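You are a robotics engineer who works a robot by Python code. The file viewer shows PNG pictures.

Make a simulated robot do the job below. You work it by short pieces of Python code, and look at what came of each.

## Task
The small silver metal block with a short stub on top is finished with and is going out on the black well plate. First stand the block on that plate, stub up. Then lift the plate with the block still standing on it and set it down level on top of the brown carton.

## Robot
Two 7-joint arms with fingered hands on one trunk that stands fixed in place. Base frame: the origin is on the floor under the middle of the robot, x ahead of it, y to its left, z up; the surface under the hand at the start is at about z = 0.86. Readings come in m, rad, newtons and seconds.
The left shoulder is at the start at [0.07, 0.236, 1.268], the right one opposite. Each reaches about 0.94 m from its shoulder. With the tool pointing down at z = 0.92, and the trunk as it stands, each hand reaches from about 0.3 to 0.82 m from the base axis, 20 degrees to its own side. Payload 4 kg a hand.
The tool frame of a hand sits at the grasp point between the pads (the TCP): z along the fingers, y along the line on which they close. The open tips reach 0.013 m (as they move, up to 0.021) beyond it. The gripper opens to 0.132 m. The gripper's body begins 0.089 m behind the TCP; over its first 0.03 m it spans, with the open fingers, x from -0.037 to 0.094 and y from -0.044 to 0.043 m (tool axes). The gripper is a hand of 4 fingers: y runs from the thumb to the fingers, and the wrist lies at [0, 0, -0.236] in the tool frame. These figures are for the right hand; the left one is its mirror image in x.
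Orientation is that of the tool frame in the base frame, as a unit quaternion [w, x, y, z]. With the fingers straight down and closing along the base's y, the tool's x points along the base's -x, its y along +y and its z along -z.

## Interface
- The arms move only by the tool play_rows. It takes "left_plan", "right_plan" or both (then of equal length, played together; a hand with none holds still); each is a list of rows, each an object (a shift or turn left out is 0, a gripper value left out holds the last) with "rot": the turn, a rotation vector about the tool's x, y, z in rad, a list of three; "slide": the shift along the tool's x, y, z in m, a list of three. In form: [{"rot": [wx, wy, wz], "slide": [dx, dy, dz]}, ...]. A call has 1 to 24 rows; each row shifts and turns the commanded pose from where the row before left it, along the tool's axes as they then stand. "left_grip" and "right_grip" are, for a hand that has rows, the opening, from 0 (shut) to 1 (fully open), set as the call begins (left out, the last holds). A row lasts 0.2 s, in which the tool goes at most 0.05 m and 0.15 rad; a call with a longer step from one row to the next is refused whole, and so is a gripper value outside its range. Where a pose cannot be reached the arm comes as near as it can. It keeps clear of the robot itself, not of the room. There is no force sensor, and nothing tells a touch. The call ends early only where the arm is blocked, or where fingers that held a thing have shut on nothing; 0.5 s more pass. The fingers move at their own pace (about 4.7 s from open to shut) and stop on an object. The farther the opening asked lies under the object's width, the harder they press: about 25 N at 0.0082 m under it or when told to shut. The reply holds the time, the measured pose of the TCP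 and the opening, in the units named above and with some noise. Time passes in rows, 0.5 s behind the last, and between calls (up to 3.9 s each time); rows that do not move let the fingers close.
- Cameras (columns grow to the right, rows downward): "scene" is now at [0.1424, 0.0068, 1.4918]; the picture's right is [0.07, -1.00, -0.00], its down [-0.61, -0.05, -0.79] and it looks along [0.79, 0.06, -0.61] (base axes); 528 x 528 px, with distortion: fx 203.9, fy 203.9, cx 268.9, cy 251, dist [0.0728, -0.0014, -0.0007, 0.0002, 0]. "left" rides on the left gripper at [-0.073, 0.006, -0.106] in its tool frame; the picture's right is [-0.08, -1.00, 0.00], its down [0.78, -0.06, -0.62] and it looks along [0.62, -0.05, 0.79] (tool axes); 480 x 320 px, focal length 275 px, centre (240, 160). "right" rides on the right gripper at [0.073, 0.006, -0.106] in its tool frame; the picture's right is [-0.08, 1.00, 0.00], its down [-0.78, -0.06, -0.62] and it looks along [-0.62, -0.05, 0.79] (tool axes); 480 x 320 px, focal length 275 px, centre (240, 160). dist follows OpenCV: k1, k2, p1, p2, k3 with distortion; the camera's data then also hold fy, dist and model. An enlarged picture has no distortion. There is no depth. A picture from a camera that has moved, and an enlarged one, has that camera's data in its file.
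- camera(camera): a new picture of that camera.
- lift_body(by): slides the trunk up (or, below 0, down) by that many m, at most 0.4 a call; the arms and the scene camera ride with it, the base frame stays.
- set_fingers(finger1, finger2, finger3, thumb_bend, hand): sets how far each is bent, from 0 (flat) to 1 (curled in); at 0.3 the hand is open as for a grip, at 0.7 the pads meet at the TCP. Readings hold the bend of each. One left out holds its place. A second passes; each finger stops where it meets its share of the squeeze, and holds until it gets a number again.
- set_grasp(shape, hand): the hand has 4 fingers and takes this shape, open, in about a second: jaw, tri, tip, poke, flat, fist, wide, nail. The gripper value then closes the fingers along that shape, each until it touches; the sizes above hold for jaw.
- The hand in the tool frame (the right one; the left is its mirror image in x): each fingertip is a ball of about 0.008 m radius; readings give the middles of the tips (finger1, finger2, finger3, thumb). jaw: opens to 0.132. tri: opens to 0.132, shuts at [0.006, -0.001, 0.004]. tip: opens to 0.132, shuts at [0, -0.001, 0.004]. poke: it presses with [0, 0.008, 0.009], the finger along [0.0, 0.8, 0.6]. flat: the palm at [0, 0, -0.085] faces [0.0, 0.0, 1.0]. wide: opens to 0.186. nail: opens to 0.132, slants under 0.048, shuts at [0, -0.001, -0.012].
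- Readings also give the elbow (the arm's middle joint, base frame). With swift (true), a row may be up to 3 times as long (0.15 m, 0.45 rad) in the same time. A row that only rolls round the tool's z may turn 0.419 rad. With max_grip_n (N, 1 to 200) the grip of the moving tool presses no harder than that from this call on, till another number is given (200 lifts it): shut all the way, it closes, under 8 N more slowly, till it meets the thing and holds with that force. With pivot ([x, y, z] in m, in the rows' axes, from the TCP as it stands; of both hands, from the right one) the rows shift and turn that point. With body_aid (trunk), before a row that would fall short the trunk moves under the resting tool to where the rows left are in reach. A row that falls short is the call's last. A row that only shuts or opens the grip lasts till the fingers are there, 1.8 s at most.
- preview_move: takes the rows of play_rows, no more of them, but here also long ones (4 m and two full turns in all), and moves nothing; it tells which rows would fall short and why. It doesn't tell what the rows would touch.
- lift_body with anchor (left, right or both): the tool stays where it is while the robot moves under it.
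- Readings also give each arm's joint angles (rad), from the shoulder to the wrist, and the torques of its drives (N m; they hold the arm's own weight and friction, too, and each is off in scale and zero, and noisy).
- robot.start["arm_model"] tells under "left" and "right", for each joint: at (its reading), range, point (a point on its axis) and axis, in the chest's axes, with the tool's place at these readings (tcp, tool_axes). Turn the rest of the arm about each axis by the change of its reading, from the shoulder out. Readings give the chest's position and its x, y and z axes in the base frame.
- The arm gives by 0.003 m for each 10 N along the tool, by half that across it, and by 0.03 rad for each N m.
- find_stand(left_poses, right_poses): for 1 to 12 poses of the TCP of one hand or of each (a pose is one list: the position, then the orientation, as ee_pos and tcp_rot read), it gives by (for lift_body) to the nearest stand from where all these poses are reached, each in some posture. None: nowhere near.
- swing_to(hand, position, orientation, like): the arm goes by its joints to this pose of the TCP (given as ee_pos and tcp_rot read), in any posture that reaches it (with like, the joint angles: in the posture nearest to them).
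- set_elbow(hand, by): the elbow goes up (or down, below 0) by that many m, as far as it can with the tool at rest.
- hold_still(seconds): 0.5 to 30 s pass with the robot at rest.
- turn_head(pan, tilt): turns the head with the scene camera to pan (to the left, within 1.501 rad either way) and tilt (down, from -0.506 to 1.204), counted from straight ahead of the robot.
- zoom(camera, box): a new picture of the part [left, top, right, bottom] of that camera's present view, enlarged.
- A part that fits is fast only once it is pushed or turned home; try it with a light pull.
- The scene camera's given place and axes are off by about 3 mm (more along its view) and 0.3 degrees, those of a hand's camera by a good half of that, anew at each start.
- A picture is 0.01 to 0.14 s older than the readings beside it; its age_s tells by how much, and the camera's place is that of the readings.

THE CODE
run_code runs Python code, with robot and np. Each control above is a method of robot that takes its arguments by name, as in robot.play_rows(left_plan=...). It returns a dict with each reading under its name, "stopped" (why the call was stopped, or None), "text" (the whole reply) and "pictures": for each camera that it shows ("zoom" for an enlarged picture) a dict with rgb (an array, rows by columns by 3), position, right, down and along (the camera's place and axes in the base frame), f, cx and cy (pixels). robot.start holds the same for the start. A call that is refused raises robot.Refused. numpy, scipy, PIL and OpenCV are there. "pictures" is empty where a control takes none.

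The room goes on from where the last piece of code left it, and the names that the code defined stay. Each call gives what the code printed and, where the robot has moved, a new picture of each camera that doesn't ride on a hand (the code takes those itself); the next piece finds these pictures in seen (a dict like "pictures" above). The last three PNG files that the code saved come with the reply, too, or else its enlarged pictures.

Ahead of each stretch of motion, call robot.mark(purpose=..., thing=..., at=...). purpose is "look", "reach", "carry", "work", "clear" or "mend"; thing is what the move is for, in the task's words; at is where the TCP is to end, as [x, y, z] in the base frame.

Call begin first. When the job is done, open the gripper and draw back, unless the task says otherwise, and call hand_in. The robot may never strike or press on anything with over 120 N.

Request:
begin()

```text
The code runs in /workdir/runs/start0.
clock: 0.0
left_ee_pos: [0.5835, 0.3333, 1.1951]
left_tcp_rot: [0.001, 0.0, 1.0, 0.0]
left_opening: 0.1317
left_shape: jaw
left_bend: [0.3, 0.3, 0.3, 0.3]
left_fingertips: [[-0.0231, 0.074, 0.0055], [-0.0004, 0.0739, 0.0051], [0.0227, 0.0736, 0.0052], [-0.0002, -0.0759, 0.0042]]
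left_joint angles: [2.44, 0.529, -2.416, 1.349, -1.463, 0.764, -2.601]
left_joint torques: [14.11, -7.71, 5.28, -5.49, -0.15, 0.02, -0.02]
left_elbow: [0.2845, 0.3947, 1.4922]
right_ee_pos: [0.6257, -0.2752, 1.1637]
right_tcp_rot: [-0.001, 0.0, 1.0, 0.0]
right_opening: 0.1316
right_shape: jaw
right_bend: [0.3, 0.3, 0.3, 0.3]
right_fingertips: [[0.0228, 0.0744, 0.0057], [0.0007, 0.0741, 0.0049], [-0.0235, 0.0738, 0.005], [-0.0003, -0.0743, 0.0042]]
right_joint angles: [2.271, 0.408, -2.295, 1.199, -1.461, 0.726, 0.593]
right_joint torques: [22.36, -5.33, 6.15, -4.23, 0.16, -0.19, -0.13]
right_elbow: [0.3335, -0.3531, 1.464]
trunk travel left (down, up): [-0.747, 0.193]
chest position: [0.0051, 0.0001, 1.2683]
chest axes: [[1.0, 0.0, -0.0041], [0.0, 1.0, -0.0003], [0.0041, 0.0003, 1.0]]
head pan, tilt: [0.075, 0.654]
at 0 s; pictures: scene
```

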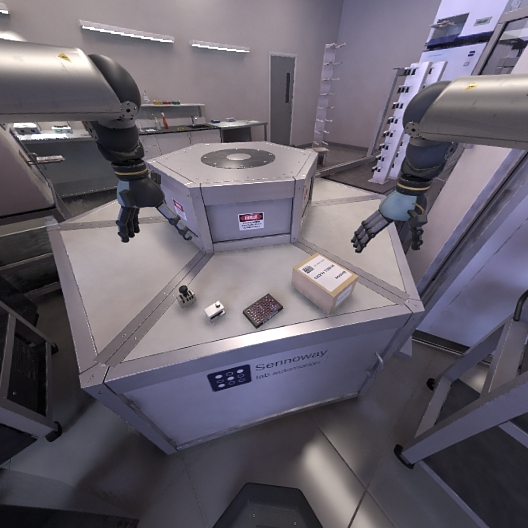

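```python
print(robot.start.keys())
p=robot.start['pictures']['scene']
print({k:v for k,v in p.items() if k!='rgb'})
z1=robot.zoom(camera='scene',box=[160,230,380,350])
z2=robot.zoom(camera='scene',box=[165,270,245,340])
z3=robot.zoom(camera='scene',box=[225,275,305,345])
print(z1['text'])
print({k:v for k,v in z1['pictures']['zoom'].items() if k!='rgb'})
print(robot.start['arm_model'])
```

```text
dict_keys(['stopped', 'text', 'clock', 'left_ee_pos', 'left_tcp_rot', 'left_opening', 'left_shape', 'left_bend', 'left_fingertips', 'left_joint angles', 'left_joint torques', 'left_elbow', 'right_ee_pos', 'right_tcp_rot', 'right_opening', 'right_shape', 'right_bend', 'right_fingertips', 'right_joint angles', 'right_joint torques', 'right_elbow', 'trunk travel left (down, up)', 'chest position', 'chest axes', 'head pan, tilt', 'pictures', 'arm_model'])
{'position': array([0.1424, 0.0068, 1.4918]), 'right': array([ 7.490e-02, -9.972e-01, -1.000e-04]), 'down': array([-0.6108, -0.0458, -0.7904]), 'along': array([ 0.7882,  0.0592, -0.6126]), 'f': 203.9, 'cx': 268.9, 'cy': 251.0, 'fy': 203.9, 'dist': array([ 0.0728, -0.0014, -0.0007,  0.0002,  0.    ]), 'model': 'radial', 'age_s': 0.037}
2.45 times; it has an f, cx and cy of its own
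{'position': array([0.1424, 0.0068, 1.4918]), 'right': array([ 7.490e-02, -9.972e-01, -1.000e-04]), 'down': array([-0.6108, -0.0458, -0.7904]), 'along': array([ 0.7882,  0.0592, -0.6126]), 'f': 499.6, 'cx': 261.5, 'cy': 170.2, 'age_s': 0.037}
{'left': {'at': [2.44049, 0.52883, -2.41554, 1.34879, -1.46189, 0.76445, -2.59984], 'range': [[-1.15192, 2.96706], [-0.40143, 2.56563], [-2.56563, 2.56563], [0.03491, 2.51327], [-1.46608, 1.46608], [-2.00713, 2.00713], [-3.00197, 3.00197]], 'point': [[0.0648, 0.1619, 0.0006], [0.0648, 0.2352, 0.0006], [0.1226, 0.2877, 0.0696], [0.2821, 0.3924, 0.2236], [0.5433, 0.2862, 0.2252], [0.5717, 0.3328, 0.1688], [0.5721, 0.3328, 0.1138]], 'axis': [[0.0, -1.0, -0.0003], [-0.7668, -0.0002, 0.6419], [-0.5543, -0.5043, -0.6622], [0.267, 0.6458, -0.7153], [-0.3671, -0.6181, -0.6951], [-0.8567, 0.5157, -0.0061], [-0.0074, -0.0003, 1.0]], 'slides': [False, False, False, False, False, False, False], 'tcp': [0.5735, 0.3328, -0.0675], 'tool_axes': [[-1.0, 0.0001, -0.0074], [0.0001, 1.0, 0.0003], [0.0074, 0.0003, -1.0]]}, 'right': {'at': [2.26998, 0.40893, -2.29581, 1.19852, -1.46084, 0.72571, 0.59289], 'range': [[-1.15192, 2.96706], [-0.40143, 2.56563], [-2.56563, 2.56563], [0.03491, 2.51327], [-1.46608, 1.46608], [-2.00713, 2.00713], [-3.00197, 3.00197]], 'point': [[0.0648, -0.1626, 0.0005], [0.0648, -0.2358, 0.0005], [0.1378, -0.2773, 0.0623], [0.3286, -0.3524, 0.1967], [0.584, -0.2332, 0.1963], [0.6135, -0.2764, 0.1378], [0.6139, -0.2764, 0.0828]], 'axis': [[0.0, -1.0, -0.0003], [0.6466, 0.0002, -0.7628], [0.6999, -0.3978, 0.5932], [-0.2828, 0.6083, 0.7416], [0.4134, -0.6204, 0.6665], [0.8293, 0.5588, 0.0058], [0.007, 0.0, -1.0]], 'slides': [False, False, False, False, False, False, False], 'tcp': [0.6152, -0.2764, -0.0985], 'tool_axes': [[-1.0, 0.0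, -0.007], [0.0, 1.0, 0.0], [0.007, 0.0, -1.0]]}}
at 0 s; pictures: 002_zoom.png, 003_zoom.png, 004_zoom.png
```

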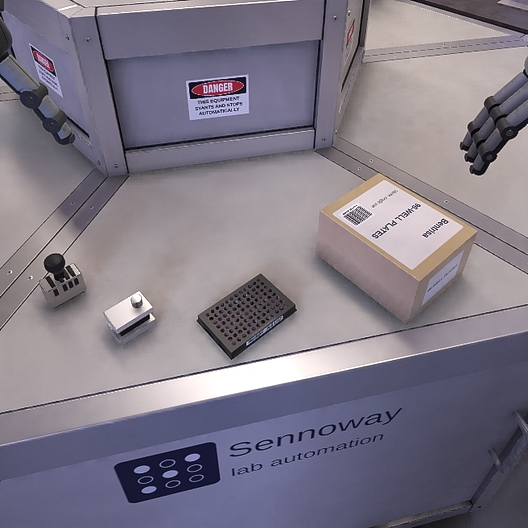

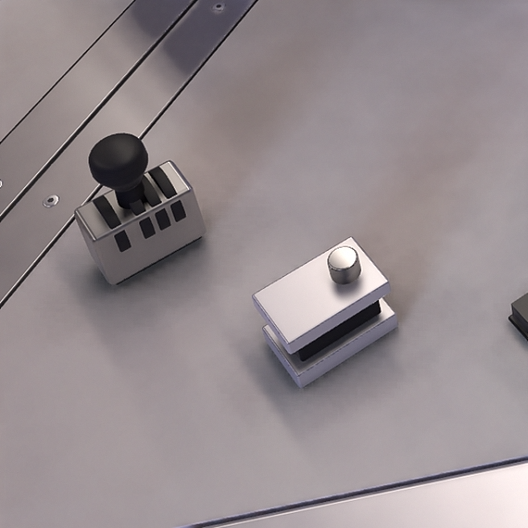

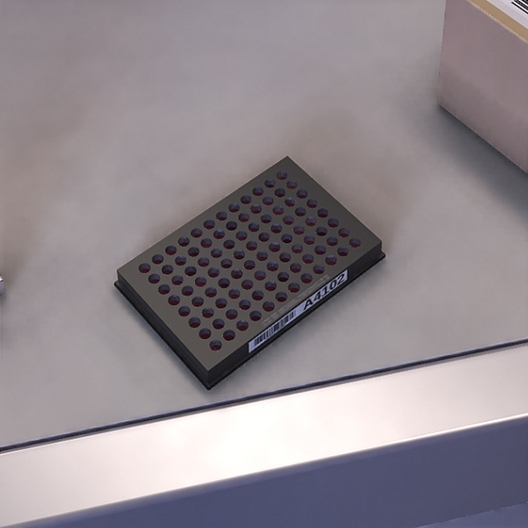

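```python
from PIL import Image
import cv2
Z2=z2['pictures']['zoom'];Z3=z3['pictures']['zoom'];Z1=z1['pictures']['zoom']
Z4=robot.zoom(camera='scene',box=[280,240,368,328])['pictures']['zoom']
L0=robot.camera(camera='left')['pictures']['left']
R0=robot.camera(camera='right')['pictures']['right']
def info(p): print({k:(np.round(v,4) if not isinstance(v,str) else v) for k,v in p.items() if k!='rgb'})
for p in (Z2,Z3,Z4,L0,R0): info(p)
def save(p,name,s=1):
    im=Image.fromarray(p['rgb'] if isinstance(p,dict) else p)
    if s!=1: im=im.resize((int(im.width*s),int(im.height*s)),Image.BICUBIC)
    im.save(name)
save(Z4,'a.png',2);save(L0,'b.png',2);save(R0,'c.png',2)
```

```text
{'position': array([0.1424, 0.0068, 1.4918]), 'right': array([ 7.490e-02, -9.972e-01, -1.000e-04]), 'down': array([-0.6108, -0.0458, -0.7904]), 'along': array([ 0.7882,  0.0592, -0.6126]), 'f': np.float64(1372.2), 'cx': np.float64(686.9), 'cy': np.float64(-94.5), 'age_s': np.float64(0.037)}
{'position': array([0.1424, 0.0068, 1.4918]), 'right': array([ 7.490e-02, -9.972e-01, -1.000e-04]), 'down': array([-0.6108, -0.0458, -0.7904]), 'along': array([ 0.7882,  0.0592, -0.6126]), 'f': np.float64(1351.1), 'cx': np.float64(289.6), 'cy': np.float64(-122.6), 'age_s': np.float64(0.037)}
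{'position': array([0.1424, 0.0068, 1.4918]), 'right': array([ 7.490e-02, -9.972e-01, -1.000e-04]), 'down': array([-0.6108, -0.0458, -0.7904]), 'along': array([ 0.7882,  0.0592, -0.6126]), 'f': np.float64(1233.6), 'cx': np.float64(-64.2), 'cy': np.float64(66.2), 'age_s': np.float64(0.037)}
{'position': array([0.6565, 0.3388, 1.3008]), 'right': array([ 7.550e-02, -9.971e-01,  2.000e-04]), 'down': array([-0.7841, -0.0592,  0.6178]), 'along': array([-0.616 , -0.0469, -0.7863]), 'f': np.float64(274.7), 'cx': np.float64(240.0), 'cy': np.float64(160.0), 'age_s': np.float64(0.034)}
{'position': array([ 0.552 , -0.269 ,  1.2708]), 'right': array([ 7.78e-02,  9.97e-01, -7.00e-04]), 'down': array([ 0.7858, -0.0608,  0.6156]), 'along': array([ 0.6136, -0.0485, -0.7881]), 'f': np.float64(274.7), 'cx': np.float64(240.0), 'cy': np.float64(160.0), 'age_s': np.float64(0.029)}
at 0 s; pictures: a.png, b.png, c.png
```

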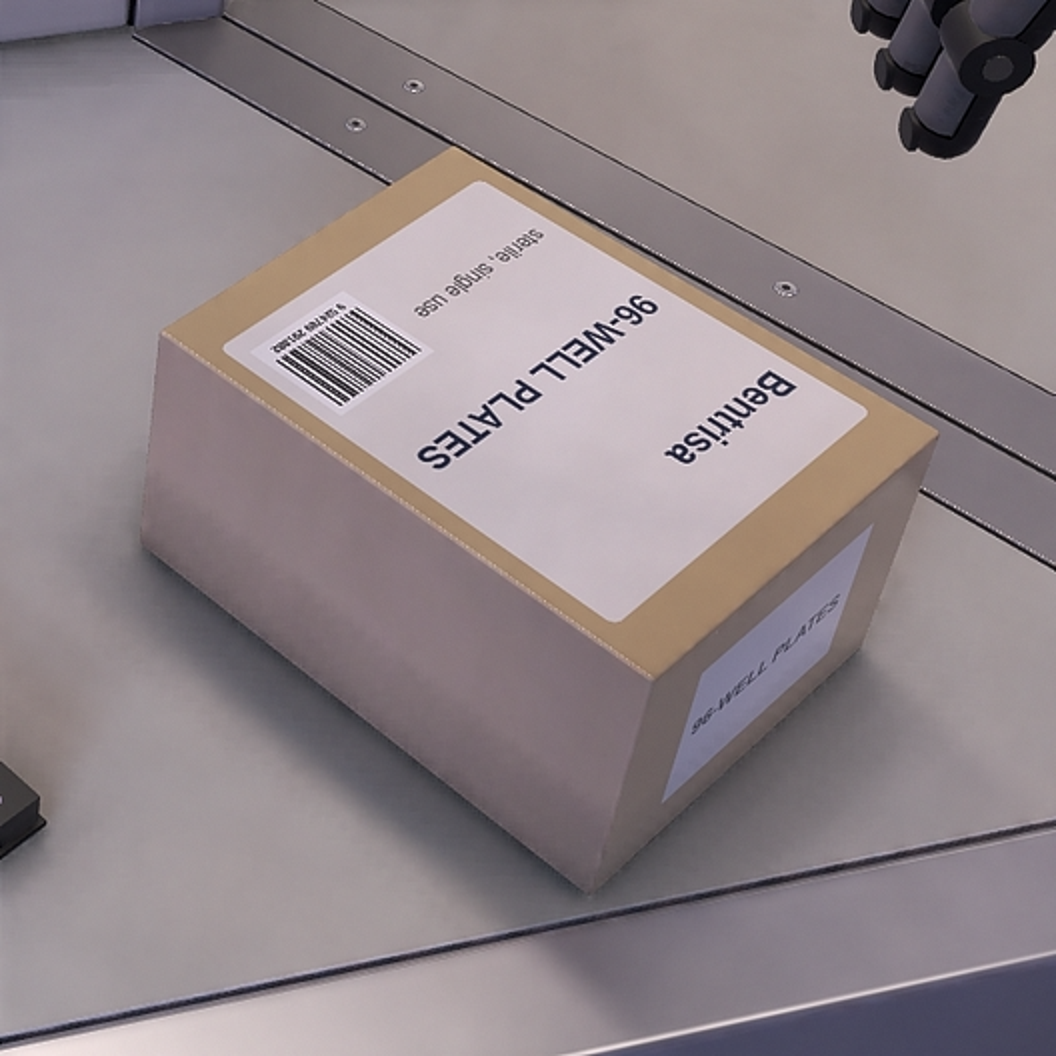

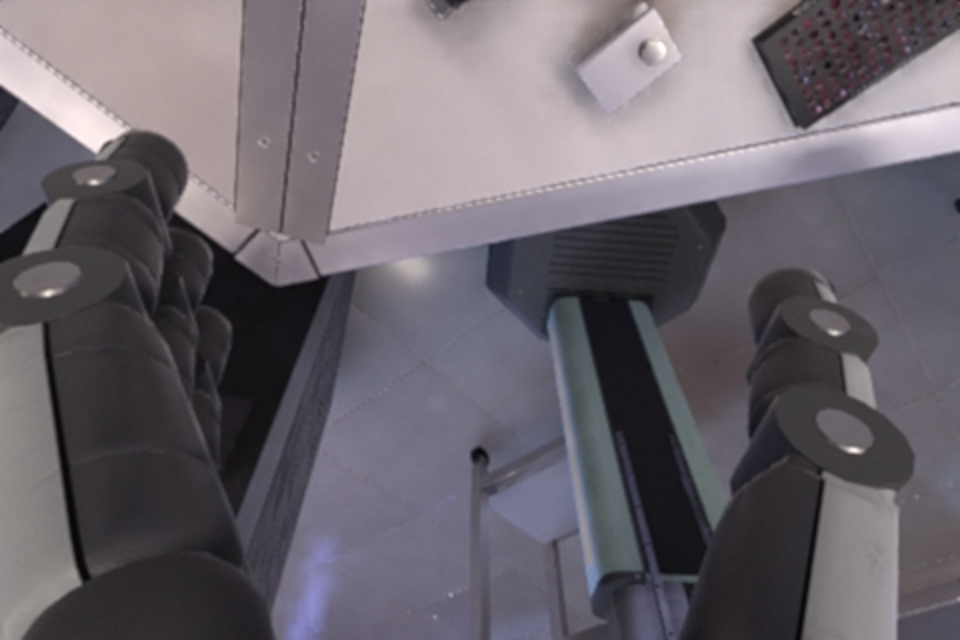

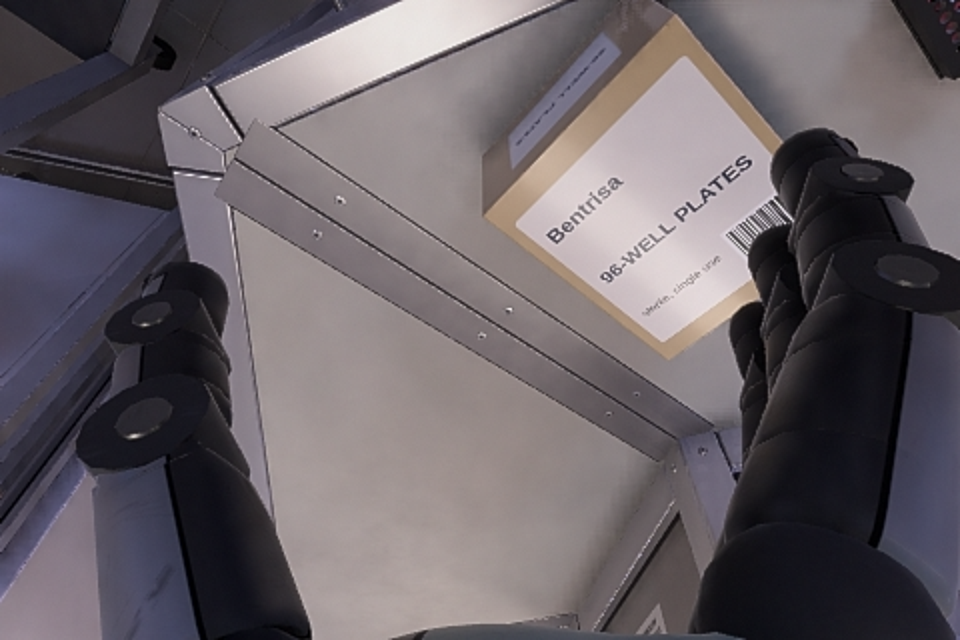

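```python
def ray(p,u,v):
    d=p['along']+p['right']*(u-p['cx'])/p['f']+p['down']*(v-p['cy'])/p['f']
    return np.array(p['position']),d/np.linalg.norm(d)
def onz(p,u,v,z):
    o,d=ray(p,u,v);return o+d*(z-o[2])/d[2]
def tri(*obs):
    A=np.zeros((3,3));b=np.zeros(3);rs=[]
    for p,u,v in obs:
        o,d=ray(p,u,v);M=np.eye(3)-np.outer(d,d);A+=M;b+=M@o;rs.append((o,M))
    x=np.linalg.solve(A,b)
    return np.round(x,4),[round(float(np.linalg.norm(M@(x-o))),4) for o,M in rs]
def proj(p,X):
    d=np.array(X)-p['position'];z=d@p['along']
    return np.array([p['cx']+p['f']*(d@p['right'])/z,p['cy']+p['f']*(d@p['down'])/z])
np.set_printoptions(precision=4,suppress=True)
print('carton near',tri((Z4,653/2,680/2),(R0,677/2,15/2)))
print('carton right',tri((Z4,939/2,433/2),(R0,484/2,214/2)))
print('carton far',tri((Z4,456/2,147/2),(R0,669/2,359/2)))
print('screw',tri((Z4,786/2,289/2),(R0,483/2,336/2)))
print('screw',tri((Z4,414/2,86/2),(R0,609/2,413/2)))
print('screw',tri((Z4,356/2,125/2),(R0,637/2,394/2)))
print('block',tri((Z2,252,296),(L0,577/2,68/2)))
print('block',tri((Z2,289,345),(L0,611/2,111/2)))
print('block',tri((Z2,389,283),(L0,682/2,56/2)))
print('block',tri((Z2,351,237),(L0,654/2,10/2)))
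print('stub',tri((Z2,343,258),(L0,654/2,52/2)))
print('plate',tri((Z3,117,269),(L0,756/2,41/2)))
print('plate',tri((Z3,208,371),(L0,805/2,127/2)))
ZL=robot.zoom(camera='left',box=[270,0,370,70])['pictures']['zoom']
ZL2=robot.zoom(camera='left',box=[360,0,480,80])['pictures']['zoom']
Z5=robot.zoom(camera='scene',box=[195,292,235,332])['pictures']['zoom']
save(ZL,'a.png',2);save(ZL2,'b.png',2);save(Z5,'c.png',2)
```

```text
carton near (array([ 0.608 , -0.1744,  0.9521]), [0.0026, 0.0026])
carton right (array([ 0.7139, -0.2807,  0.9505]), [0.0018, 0.0018])
carton far (array([ 0.8446, -0.1472,  0.9544]), [0.0024, 0.0024])
screw (array([ 0.8953, -0.2947,  0.8524]), [0.0025, 0.0025])
screw (array([ 1.0159, -0.1629,  0.8539]), [0.0016, 0.0016])
screw (array([ 0.9868, -0.1355,  0.8542]), [0.0023, 0.0023])
block (array([0.5639, 0.2648, 0.8944]), [0.0004, 0.0004])
block (array([0.5367, 0.2358, 0.895 ]), [0.0013, 0.0013])
block (array([0.5769, 0.1953, 0.8953]), [0.0008, 0.0008])
block (array([0.603 , 0.2224, 0.8977]), [0.0007, 0.0007])
stub (array([0.5806, 0.2189, 0.9088]), [0.0006, 0.0006])
plate (array([0.5864, 0.1354, 0.8699]), [0.0007, 0.0007])
plate (array([0.5292, 0.0765, 0.8715]), [0.0014, 0.0014])
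at 0 s; pictures: a.png, b.png, c.png
```

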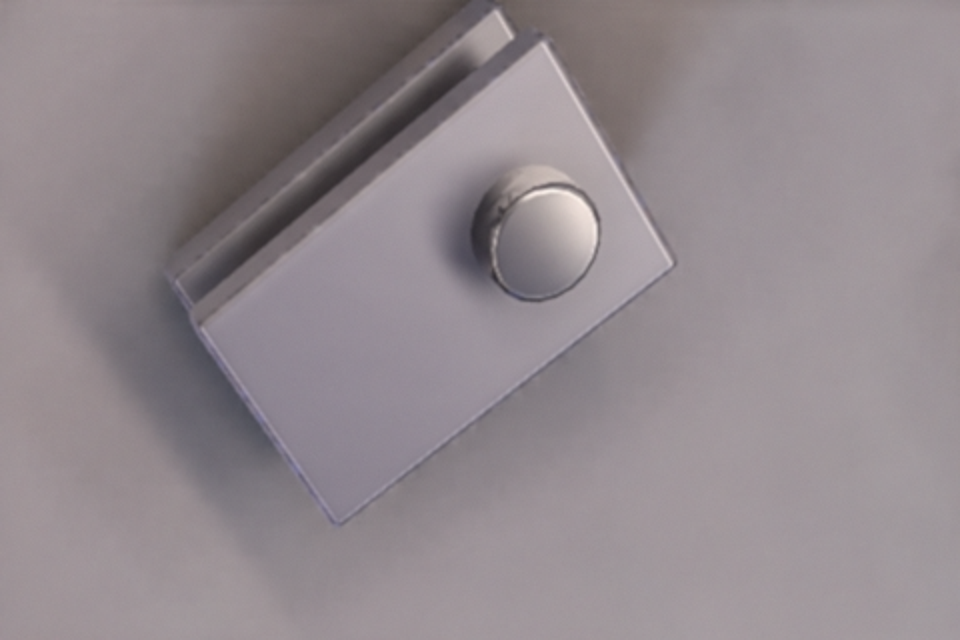

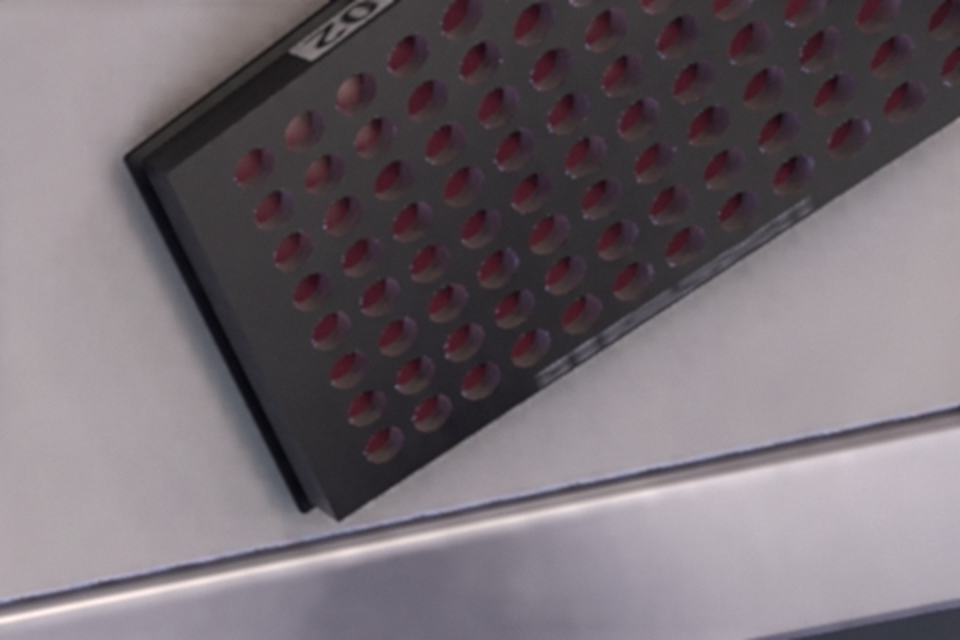

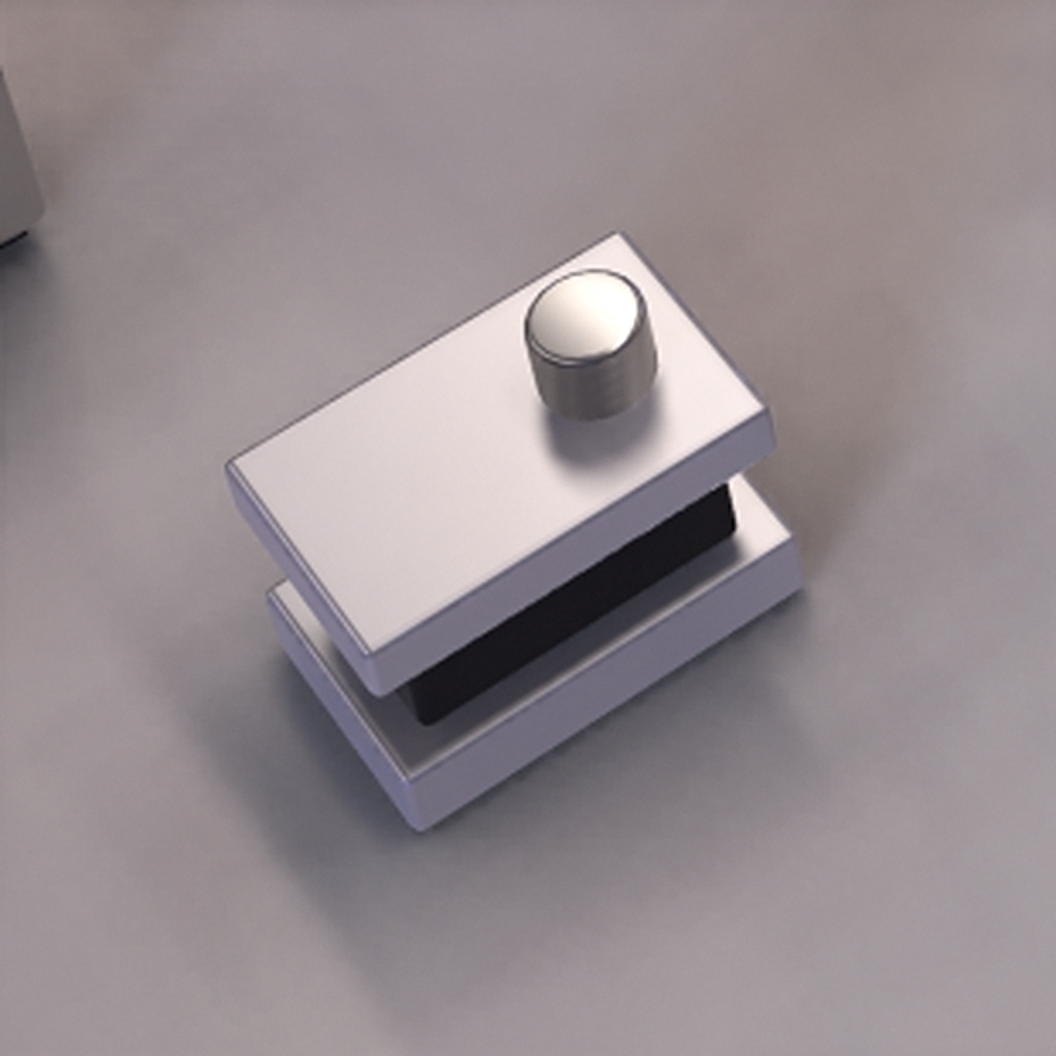

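```python
B=[]
for a,b in [((226,464),(199,327)),((369,657),(337,526)),((768,407),(677,263)),((620,231),(545,36))]:
    r=tri((Z5,a[0]/2,a[1]/2),(ZL,b[0]/2,b[1]/2));print(r);B.append(r[0])
B=np.array(B);print([np.linalg.norm(B[i]-B[(i+1)%4]) for i in range(4)],B.mean(0))
print('stub',tri((Z5,586/2,316/2),(ZL,545/2,241/2)))
print('plate wells',tri((Z3,144,268.5),(ZL2,254/2,167/2)),tri((Z3,216,345),(ZL2,383/2,444/2)))
print('plate top',tri((Z3,117,269),(ZL2,166/2,173/2)),tri((Z3,208,371),(ZL2,339/2,521/2)))
for z in (0.865,0.87,0.875):
    W=np.array([onz(Z3,*q,z) for q in [(144,268.5),(216,345),(355.5,243),(282.5,175)]])
    P=np.array([onz(Z3,*q,z) for q in [(117,269),(208,371),(382,241),(288.5,155.5)]])
    print(z,[round(np.linalg.norm(W[i]-W[(i+1)%4]),4) for i in range(4)],[round(np.linalg.norm(P[i]-P[(i+1)%4]),4) for i in range(4)],W.mean(0),P.mean(0))
    print(P)
    d=(P[2]-P[1]+P[3]-P[0]);print(np.degrees(np.arctan2(d[1],d[0])))
d=(B[2]-B[1]+B[3]-B[0]);print(np.degrees(np.arctan2(d[1],d[0])))
def below(p,X,u,v):
    o,d=ray(p,u,v);t=((X-o)[:2]@d[:2])/(d[:2]@d[:2]);return o+t*d
for z in (0.895,):
    X=onz(Z5,369/2,657/2,z);print(X,[below(Z5,X,u/2,v/2) for u,v in [(380,697),(409,781),(421,832)]])
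for z in (0.95,0.955):
    C=np.array([onz(Z4,u/2,v/2,z) for u,v in [(161,333),(653,680),(939,433),(456,147)]])
    print(C,C.mean(0),[round(np.linalg.norm(C[i]-C[(i+1)%4]),4) for i in range(4)])
    print(below(Z4,C[1],592/2,893/2),below(Z4,C[0],141/2,543/2),below(Z4,C[2],860/2,650/2))
    d=(C[2]-C[1]+C[3]-C[0]);print(np.degrees(np.arctan2(d[1],d[0])))
Z6=robot.zoom(camera='scene',box=[240,287,288,335])['pictures']['zoom']
save(Z6,'a.png',2)
```

```text
(array([0.5624, 0.2638, 0.8971]), [0.0004, 0.0004])
(array([0.535 , 0.2364, 0.8973]), [0.0002, 0.0002])
(array([0.5765, 0.195 , 0.8976]), [0.0007, 0.0007])
(array([0.604 , 0.2224, 0.8969]), [0.0008, 0.0008])
[np.float64(0.03874996774192203), np.float64(0.05861996247013467), np.float64(0.03882653731663432), np.float64(0.05869037399778602)] [0.5695 0.2294 0.8972]
stub (array([0.5803, 0.2188, 0.9092]), [0.0006, 0.0006])
plate wells (array([0.587 , 0.1188, 0.8731]), [0.0011, 0.0011]) (array([0.5425, 0.0744, 0.8736]), [0.0008, 0.0008])
plate top (array([0.5851, 0.1337, 0.8732]), [0.0007, 0.0007]) (array([0.5276, 0.0765, 0.8737]), [0.001, 0.001])
0.865 [np.float64(0.0633), np.float64(0.0994), np.float64(0.0636), np.float64(0.1004)] [np.float64(0.0819), np.float64(0.1241), np.float64(0.0813), np.float64(0.1242)] [0.605  0.0631 0.865 ] [0.6052 0.0631 0.865 ]
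[[ 0.5904  0.1359  0.865 ]
 [ 0.5322  0.0782  0.865 ]
 [ 0.6201 -0.0094  0.865 ]
 [ 0.6779  0.0477  0.865 ]]
-45.061399742922944
0.87 [np.float64(0.0628), np.float64(0.0986), np.float64(0.0631), np.float64(0.0996)] [np.float64(0.0813), np.float64(0.1231), np.float64(0.0806), np.float64(0.1233)] [0.6013 0.0627 0.87  ] [0.6015 0.0626 0.87  ]
[[ 0.5868  0.1348  0.87  ]
 [ 0.5291  0.0776  0.87  ]
 [ 0.6163 -0.0093  0.87  ]
 [ 0.6737  0.0474  0.87  ]]
-45.06139974292293
0.875 [np.float64(0.0623), np.float64(0.0978), np.float64(0.0626), np.float64(0.0988)] [np.float64(0.0806), np.float64(0.1221), np.float64(0.08), np.float64(0.1223)] [0.5976 0.0622 0.875 ] [0.5978 0.0622 0.875 ]
[[ 0.5833  0.1338  0.875 ]
 [ 0.526   0.0771  0.875 ]
 [ 0.6124 -0.0091  0.875 ]
 [ 0.6694  0.047   0.875 ]]
-45.06139974292292
-44.89639110838967
[0.5364 0.2374 0.895 ] [array([0.5364, 0.2375, 0.8865]), array([0.5366, 0.2372, 0.8677]), array([0.5364, 0.2375, 0.8564])]
[[ 0.7406 -0.0424  0.95  ]
 [ 0.6074 -0.1766  0.95  ]
 [ 0.7127 -0.2819  0.95  ]
 [ 0.8466 -0.1488  0.95  ]] [ 0.7268 -0.1624  0.95  ] [np.float64(0.1891), np.float64(0.1489), np.float64(0.1889), np.float64(0.1502)]
[ 0.6072 -0.1772  0.8517] [ 0.7406 -0.0425  0.8511] [ 0.7125 -0.2823  0.8487]
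-45.05559110876426
[[ 0.7351 -0.042   0.955 ]
 [ 0.6031 -0.1749  0.955 ]
 [ 0.7074 -0.2793  0.955 ]
 [ 0.8401 -0.1474  0.955 ]] [ 0.7214 -0.1609  0.955 ] [np.float64(0.1873), np.float64(0.1475), np.float64(0.1871), np.float64(0.1488)]
[ 0.6029 -0.1755  0.8576] [ 0.7351 -0.0421  0.857 ] [ 0.7072 -0.2796  0.8546]
-45.0555911087643
at 0 s; pictures: a.png
```

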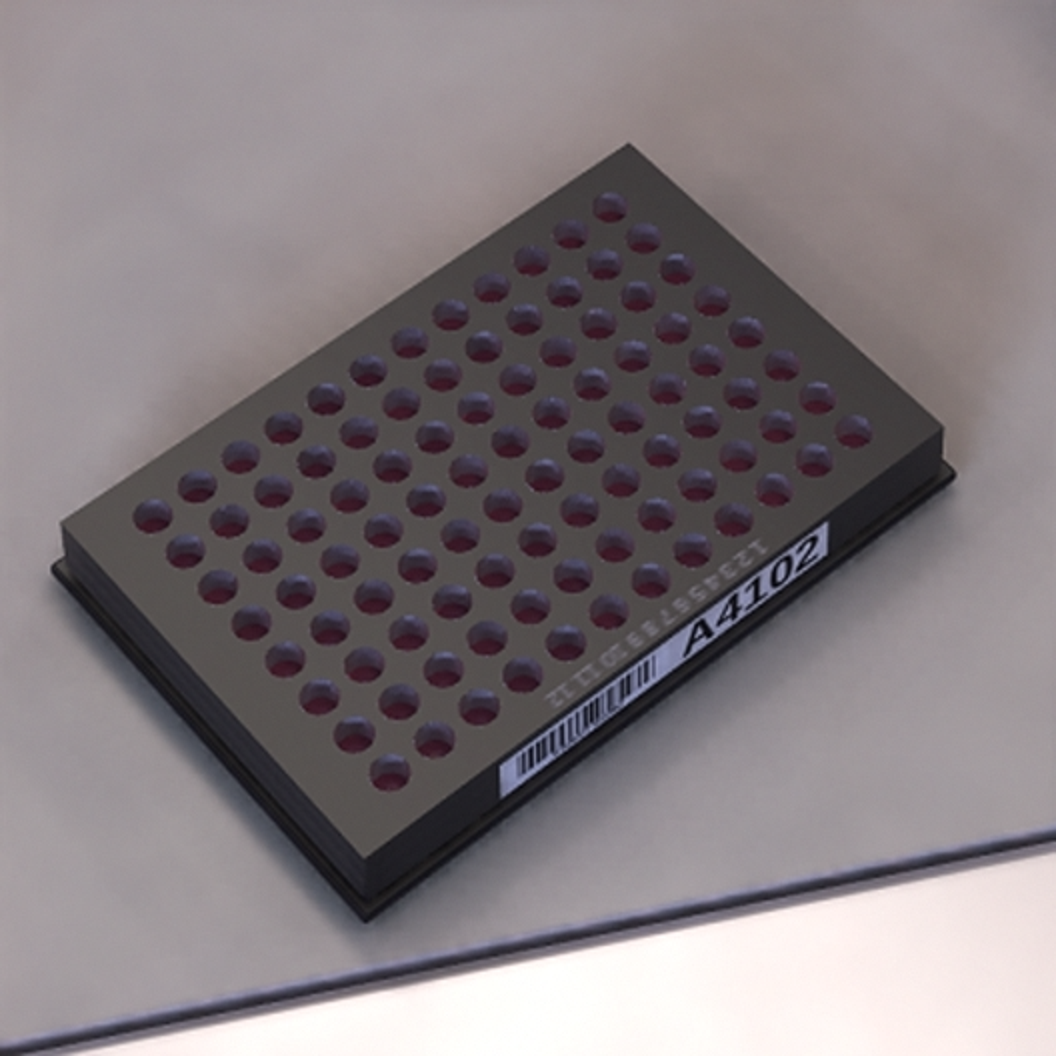

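```python
from scipy.spatial.transform import Rotation as Rot, Slerp
print('stamp',onz(Z2,112,287,0.857),onz(Z2,204,236,0.857))
def q2R(q): return Rot.from_quat([q[1],q[2],q[3],q[0]])
def R2q(R): x=R.as_quat();return [x[3],x[0],x[1],x[2]]
RD=q2R([0,0,1,0])
def yaw(a): return Rot.from_euler('z',a,degrees=True)*RD
def rows_from(p0,R0_,poses):
    rows=[];p=np.array(p0,float);R=R0_
    for q,S in poses:
        rows.append({'slide':[float(x) for x in R.inv().apply(np.array(q)-p)],'rot':[float(x) for x in (R.inv()*S).as_rotvec()]})
        p=np.array(q,float);R=S
    return rows
st=robot.start
for a in (-45,135,45):
    rows=rows_from(st['left_ee_pos'],q2R(st['left_tcp_rot']),[([0.5695,0.2294,0.99],yaw(a)),([0.5695,0.2294,0.887],yaw(a)),([0.5695,0.2294,0.94],yaw(a)),([0.60,0.0625,0.94],yaw(a)),([0.60,0.0625,0.90],yaw(a)),([0.60,0.0625,1.0],yaw(a)),([0.55,0.33,1.1],yaw(a))])
    r=robot.preview_move(left_plan=rows);print(a,r['text'])
for a in (-45,135):
    rows=rows_from(st['right_ee_pos'],q2R(st['right_tcp_rot']),[([0.60,0.0625,1.0],yaw(a)),([0.60,0.0625,0.878],yaw(a)),([0.60,0.0625,1.01],yaw(a)),([0.724,-0.162,1.01],yaw(a)),([0.724,-0.162,0.975],yaw(a)),([0.724,-0.162,1.08],yaw(a))])
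    r=robot.preview_move(right_plan=rows);print(a,r['text'])
print(r.keys())
```

```text
stamp [0.5901 0.3609 0.857 ] [0.6284 0.3223 0.857 ]
-45 left hand would fall short: row 7 (row 7: joint 3, 7 at its end (1 is at the shoulder); short by 0.019 m and 0.0 rad; another posture of the arm reaches the last pose; with body_aid the robot looks for a place from which the rows are in reach)
left fingertips at the last pose, as now bent (base frame): [[0.617, 0.366, 1.095], [0.6, 0.382, 1.095], [0.584, 0.398, 1.095], [0.494, 0.276, 1.097]]
135 every row is in reach
left fingertips at the last pose, as now bent (base frame): [[0.479, 0.294, 1.096], [0.496, 0.277, 1.096], [0.512, 0.261, 1.096], [0.602, 0.384, 1.096]]
45 every row is in reach
left fingertips at the last pose, as now bent (base frame): [[0.512, 0.398, 1.096], [0.496, 0.382, 1.096], [0.479, 0.366, 1.096], [0.602, 0.276, 1.096]]
-45 right hand would fall short: row 6 (row 6: joint 3 at its end (1 is at the shoulder); short by 0.059 m and 0.0 rad; another posture of the arm reaches the last pose; with body_aid the robot looks for a place from which the rows are in reach)
right fingertips at the last pose, as now bent (base frame): [[0.757, -0.094, 1.076], [0.774, -0.111, 1.076], [0.79, -0.127, 1.076], [0.668, -0.216, 1.077]]
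135 right hand would fall short: row 6 (row 6: joint 3 at its end (1 is at the shoulder); short by 0.058 m and 0.0 rad; another posture of the arm reaches the last pose; with body_aid the robot looks for a place from which the rows are in reach)
right fingertips at the last pose, as now bent (base frame): [[0.685, -0.231, 1.076], [0.669, -0.215, 1.076], [0.653, -0.199, 1.076], [0.774, -0.11, 1.077]]
dict_keys(['stopped', 'text', 'right hand would fall short', 'right fingertips at the last pose, as now bent (base frame)', 'pictures'])
at 0 s; pictures: scene
```

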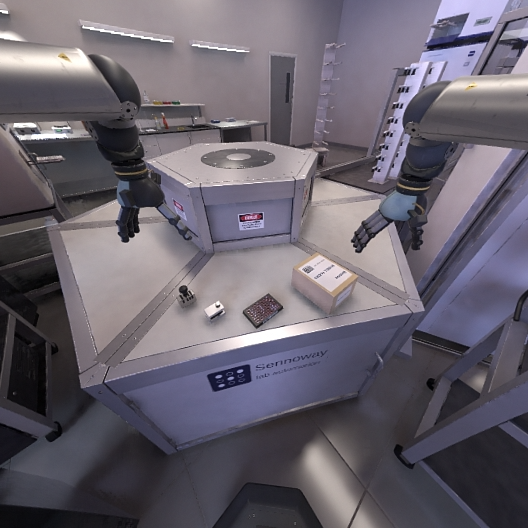

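```python
def bez(pts,t):
    pts=[np.array(p,float) for p in pts]
    while len(pts)>1: pts=[a*(1-t)+b*t for a,b in zip(pts[:-1],pts[1:])]
    return pts[0]
def path(pts,Ra,Rb,n,rspan=(0,1)):
    ts=np.linspace(0,1,400);X=np.array([bez(pts,t) for t in ts])
    s=np.r_[0,np.cumsum(np.linalg.norm(np.diff(X,axis=0),axis=1))];s/=max(s[-1],1e-9)
    sl=Slerp([0,1],Rot.concatenate([Ra,Rb]));out=[]
    for i in range(1,n+1):
        u=0.5-0.5*np.cos(np.pi*i/n)
        p=np.array([np.interp(u,s,X[:,k]) for k in range(3)])
        out.append((p,sl(float(np.clip((u-rspan[0])/(rspan[1]-rspan[0]),0,1)))))
    return out
def mx(rows): return max(np.linalg.norm(r['slide']) for r in rows),max(np.linalg.norm(r['rot']) for r in rows)
cmd={h:(np.array(st[h+'_ee_pos']),q2R(st[h+'_tcp_rot'])) for h in ('left','right')}
Y=yaw(-45)
pl=path([cmd['left'][0],[0.5695,0.2294,1.08],[0.5695,0.2294,0.955]],cmd['left'][1],Y,12,(0,0.9))
rows=rows_from(*cmd['left'],pl);print(mx(rows))
print(robot.preview_move(left_plan=rows)['text'])
ext=[([0.5695,0.2294,0.887],Y),([0.5695,0.2294,0.94],Y),([0.60,0.0625,0.94],Y),([0.60,0.0625,0.90],Y),([0.60,0.0625,1.0],Y)]
for e,a in (([0.52,0.33,1.08],-20),([0.52,0.36,1.1],0),([0.50,0.33,1.06],-45)):
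    print(e,a,robot.preview_move(left_plan=rows_from(*cmd['left'],pl+ext+[(e,yaw(a))]))['text'])
base=[([0.60,0.0625,1.0],Y),([0.60,0.0625,0.878],Y),([0.60,0.0625,1.01],Y),([0.724,-0.162,1.01],Y),([0.724,-0.162,0.975],Y)]
print(robot.preview_move(right_plan=rows_from(*cmd['right'],base+[([0.724,-0.162,z],Y) for z in (1.0,1.01,1.02,1.03,1.04,1.05,1.06,1.07)]))['text'])
print(robot.find_stand(right_poses=[list(p)+R2q(R) for p,R in base+[([0.724,-0.162,1.08],Y)]])['text'])
```

```text
(np.float64(0.03470499606059588), np.float64(0.112931459732706))
every row is in reach
left fingertips at the last pose, as now bent (base frame): [[0.636, 0.265, 0.95], [0.62, 0.281, 0.95], [0.603, 0.298, 0.95], [0.514, 0.175, 0.952]]
[0.52, 0.33, 1.08] -20 every row is in reach
left fingertips at the last pose, as now bent (base frame): [[0.565, 0.391, 1.075], [0.543, 0.399, 1.076], [0.522, 0.407, 1.076], [0.492, 0.258, 1.077]]
[0.52, 0.36, 1.1] 0 every row is in reach
left fingertips at the last pose, as now bent (base frame): [[0.541, 0.434, 1.096], [0.518, 0.434, 1.096], [0.495, 0.434, 1.096], [0.518, 0.284, 1.097]]
[0.5, 0.33, 1.06] -45 every row is in reach
left fingertips at the last pose, as now bent (base frame): [[0.567, 0.366, 1.055], [0.55, 0.382, 1.055], [0.534, 0.398, 1.056], [0.444, 0.276, 1.057]]
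right hand would fall short: row 9, 10, 11, 12, 13 (row 9: joint 3 at its end (1 is at the shoulder); short by 0.011 m and 0.0 rad; another posture of the arm reaches the last pose; with body_aid the robot looks for a place from which the rows are in reach)
right fingertips at the last pose, as now bent (base frame): [[0.757, -0.094, 1.066], [0.774, -0.111, 1.066], [0.79, -0.127, 1.066], [0.668, -0.216, 1.067]]
by: None
at 0 s; pictures: scene
```

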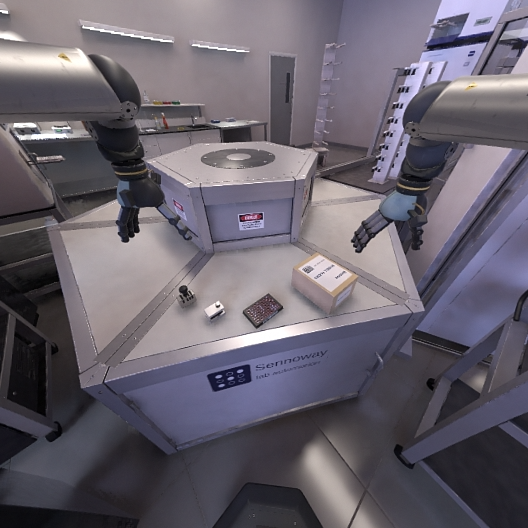

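```python
for c in ([0.724,-0.162],[0.717,-0.169],[0.710,-0.176]):
    base=[([0.60,0.0625,1.0],Y),([0.60,0.0625,0.878],Y),([0.60,0.0625,1.01],Y),(c+[1.01],Y),(c+[0.975],Y)]
    print(c,robot.preview_move(right_plan=rows_from(*cmd['right'],base+[(c+[z],Y) for z in (1.0,1.01,1.02,1.03,1.04,1.05,1.06,1.07,1.08)]))['text'].split('\n')[0])
    print(robot.find_stand(right_poses=[list(p)+R2q(R) for p,R in base])['text'])
from scipy.optimize import least_squares
AM=st['arm_model']
def fk(h,q):
    m=AM[h];R=np.eye(3);t=np.zeros(3)
    for i in range(7):
        a=np.array(m['axis'][i]);a=a/np.linalg.norm(a);p=np.array(m['point'][i])
        Ri=Rot.from_rotvec(a*(q[i]-m['at'][i])).as_matrix()
        t=t+R@(p-Ri@p);R=R@Ri
    return R@np.array(m['tcp'])+t,R@np.array(m['tool_axes']).T
def ik(h,p,Rt,q0,dz=0):
    rg=np.array(AM[h]['range']);c=np.array(st['chest position'])+[0,0,dz]
    def f(q):
        x,R=fk(h,q);return np.r_[(x+c-p),0.3*Rot.from_matrix(R@Rt.as_matrix().T).as_rotvec(),1e-3*(q-q0)]
    r=least_squares(f,np.clip(q0,rg[:,0]+1e-4,rg[:,1]-1e-4),bounds=(rg[:,0],rg[:,1]));return r.x,np.linalg.norm(r.fun[:6])
q0=np.array(AM['right']['at'])
for dz in (0,0.1,0.18,-0.1):
  for p in ([0.6,0.0625,0.878],[0.724,-0.162,0.975],[0.724,-0.162,1.01],[0.724,-0.162,1.06]):
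    print(dz,p,*ik('right',np.array(p),Y,q0,dz))
```

```text
[0.724, -0.162] right hand would fall short: row 9, 10, 11, 12, 13, 14 (row 9: joint 3 at its end (1 is at the shoulder); short by 0.011 m and 0.0 rad; another posture of the arm reaches the last pose; with body_aid the robot looks for a place from which the rows are in reach)
by: 0.0
[0.717, -0.169] right hand would fall short: row 14 (row 14: joint 3 at its end (1 is at the shoulder); short by 0.011 m and 0.0 rad; another posture of the arm reaches the last pose; with body_aid the robot looks for a place from which the rows are in reach)
by: 0.0
[0.71, -0.176] every row is in reach
by: 0.0
0 [0.6, 0.0625, 0.878] [ 1.5926 -0.214  -2.0159  0.8263 -1.2461  0.3189  1.8725] 6.774411576214207e-06
0 [0.724, -0.162, 0.975] [ 1.7285 -0.084  -2.5656  0.4755 -1.1423  0.9538  1.4812] 0.00035715686632505436
0 [0.724, -0.162, 1.01] [ 1.7922 -0.081  -2.5656  0.5013 -1.1885  0.9817  1.4536] 0.002123210575141222
0 [0.724, -0.162, 1.06] [ 1.8839 -0.0748 -2.5656  0.5405 -1.2464  1.0177  1.4191] 0.007129403182401464
0.1 [0.6, 0.0625, 0.878] [ 1.371  -0.3403 -2.1615  0.5102 -1.131   0.347   1.7699] 1.5883421182413734e-05
0.1 [0.724, -0.162, 0.975] [ 1.5422 -0.0915 -2.5656  0.3909 -1.0008  0.8668  1.5548] 0.0034164116493586314
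0.1 [0.724, -0.162, 1.01] [ 1.6073 -0.0896 -2.5656  0.4207 -1.0527  0.8987  1.529 ] 0.0009624940928112608
0.1 [0.724, -0.162, 1.06] [ 1.7059 -0.0815 -2.5656  0.4765 -1.1132  0.9387  1.5029] 6.643955942414892e-05
0.18 [0.6, 0.0625, 0.878] [ 1.2517 -0.4014 -2.5656  0.4435 -0.7995  0.5589  2.0249] 0.010704027235816104
0.18 [0.724, -0.162, 0.975] [ 1.3967 -0.0916 -2.5656  0.3286 -0.8719  0.787   1.615 ] 0.014725774865320347
0.18 [0.724, -0.162, 1.01] [ 1.4597 -0.0923 -2.5656  0.355  -0.9296  0.823   1.5889] 0.008794107778261517
0.18 [0.724, -0.162, 1.06] [ 1.5514 -0.0913 -2.5656  0.395  -1.0084  0.8715  1.5511] 0.0029736285848843656
-0.1 [0.6, 0.0625, 0.878] [ 1.7831 -0.1834 -1.9669  0.9232 -1.3467  0.4306  1.898 ] 7.590160030856281e-06
-0.1 [0.724, -0.162, 0.975] [ 1.9112 -0.0728 -2.5656  0.5519 -1.2623  1.0278  1.4094] 0.009189133361787364
-0.1 [0.724, -0.162, 1.01] [ 1.9742 -0.0677 -2.5656  0.5777 -1.2967  1.0502  1.388 ] 0.014971155303307681
-0.1 [0.724, -0.162, 1.06] [ 2.0621 -0.0601 -2.5656  0.6119 -1.3389  1.0791  1.3613] 0.025526233692852094
at 0 s; pictures: scene
```

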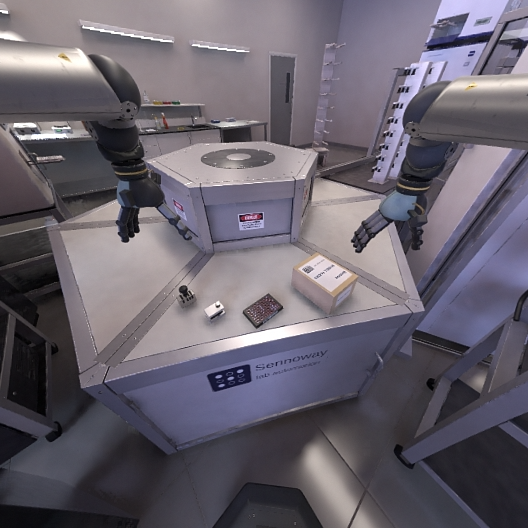

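```python
def go(left=None,right=None,**kw):
    a={}
    for h,pl in (('left',left),('right',right)):
        if pl is not None: a[h+'_plan']=rows_from(*cmd[h],pl)
    r=robot.play_rows(**a,**kw)
    for h,pl in (('left',left),('right',right)):
        if pl is not None:
            cmd[h]=(np.array(pl[-1][0],float),pl[-1][1])
            print(h,'pos',r[h+'_ee_pos'],'err',np.array(r[h+'_ee_pos'])-cmd[h][0],'rot err',(q2R(r[h+'_tcp_rot'])*cmd[h][1].inv()).as_rotvec(),'open',r[h+'_opening'])
            print(' tips',r[h+'_fingertips'],'\n q',r[h+'_joint angles'],'\n tau',r[h+'_joint torques'])
    print('stopped',r['stopped'],'clock',r['clock'],'chest',r['chest position'],list(r['pictures']))
    return r
def tips(r,h): return np.array(r[h+'_ee_pos'])+q2R(r[h+'_tcp_rot']).apply(np.array(r[h+'_fingertips']))
robot.mark(purpose='reach',thing='small silver metal block',at=[0.5695,0.2294,0.888])
pl=path([cmd['left'][0],[0.5695,0.2294,1.08],[0.5695,0.2294,0.955]],cmd['left'][1],Y,12,(0,0.9))
r=go(left=pl,left_grip=0.55)
L1=robot.camera(camera='left')['pictures']['left'];save(L1,'a.png',2)
S1=robot.zoom(camera='scene',box=[170,250,258,338])['pictures']['zoom'];save(S1,'b.png',2)
print(tips(r,'left'),[proj(L1,b)*2 for b in B])
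```

```text
left pos [0.5673, 0.2288, 0.9564] err [-0.0022 -0.0006  0.0014] rot err [ 0.0018 -0.0008 -0.005 ] open 0.0727
 tips [[-0.0229, 0.0436, 0.005], [0.0, 0.0441, 0.0051], [0.0226, 0.0442, 0.0057], [-0.0002, -0.0455, 0.0037]] 
 q [2.065, 0.518, -2.358, 1.679, -1.005, 0.363, -2.834] 
 tau [15.32, -3.08, 6.54, -3.42, -0.19, 0.0, 0.02]
stopped None clock 3.5 chest [0.0053, -0.0002, 1.2688] []
[[0.6144 0.2432 0.9515]
 [0.5986 0.2598 0.9514]
 [0.5828 0.276  0.9508]
 [0.5351 0.1967 0.9526]] [array([420.3402, 252.7167]), array([530.3918, 260.0039]), array([556.7877,  86.3642]), array([421.2   ,  74.8772])]
at 4 s; pictures: scene, a.png, b.png
```

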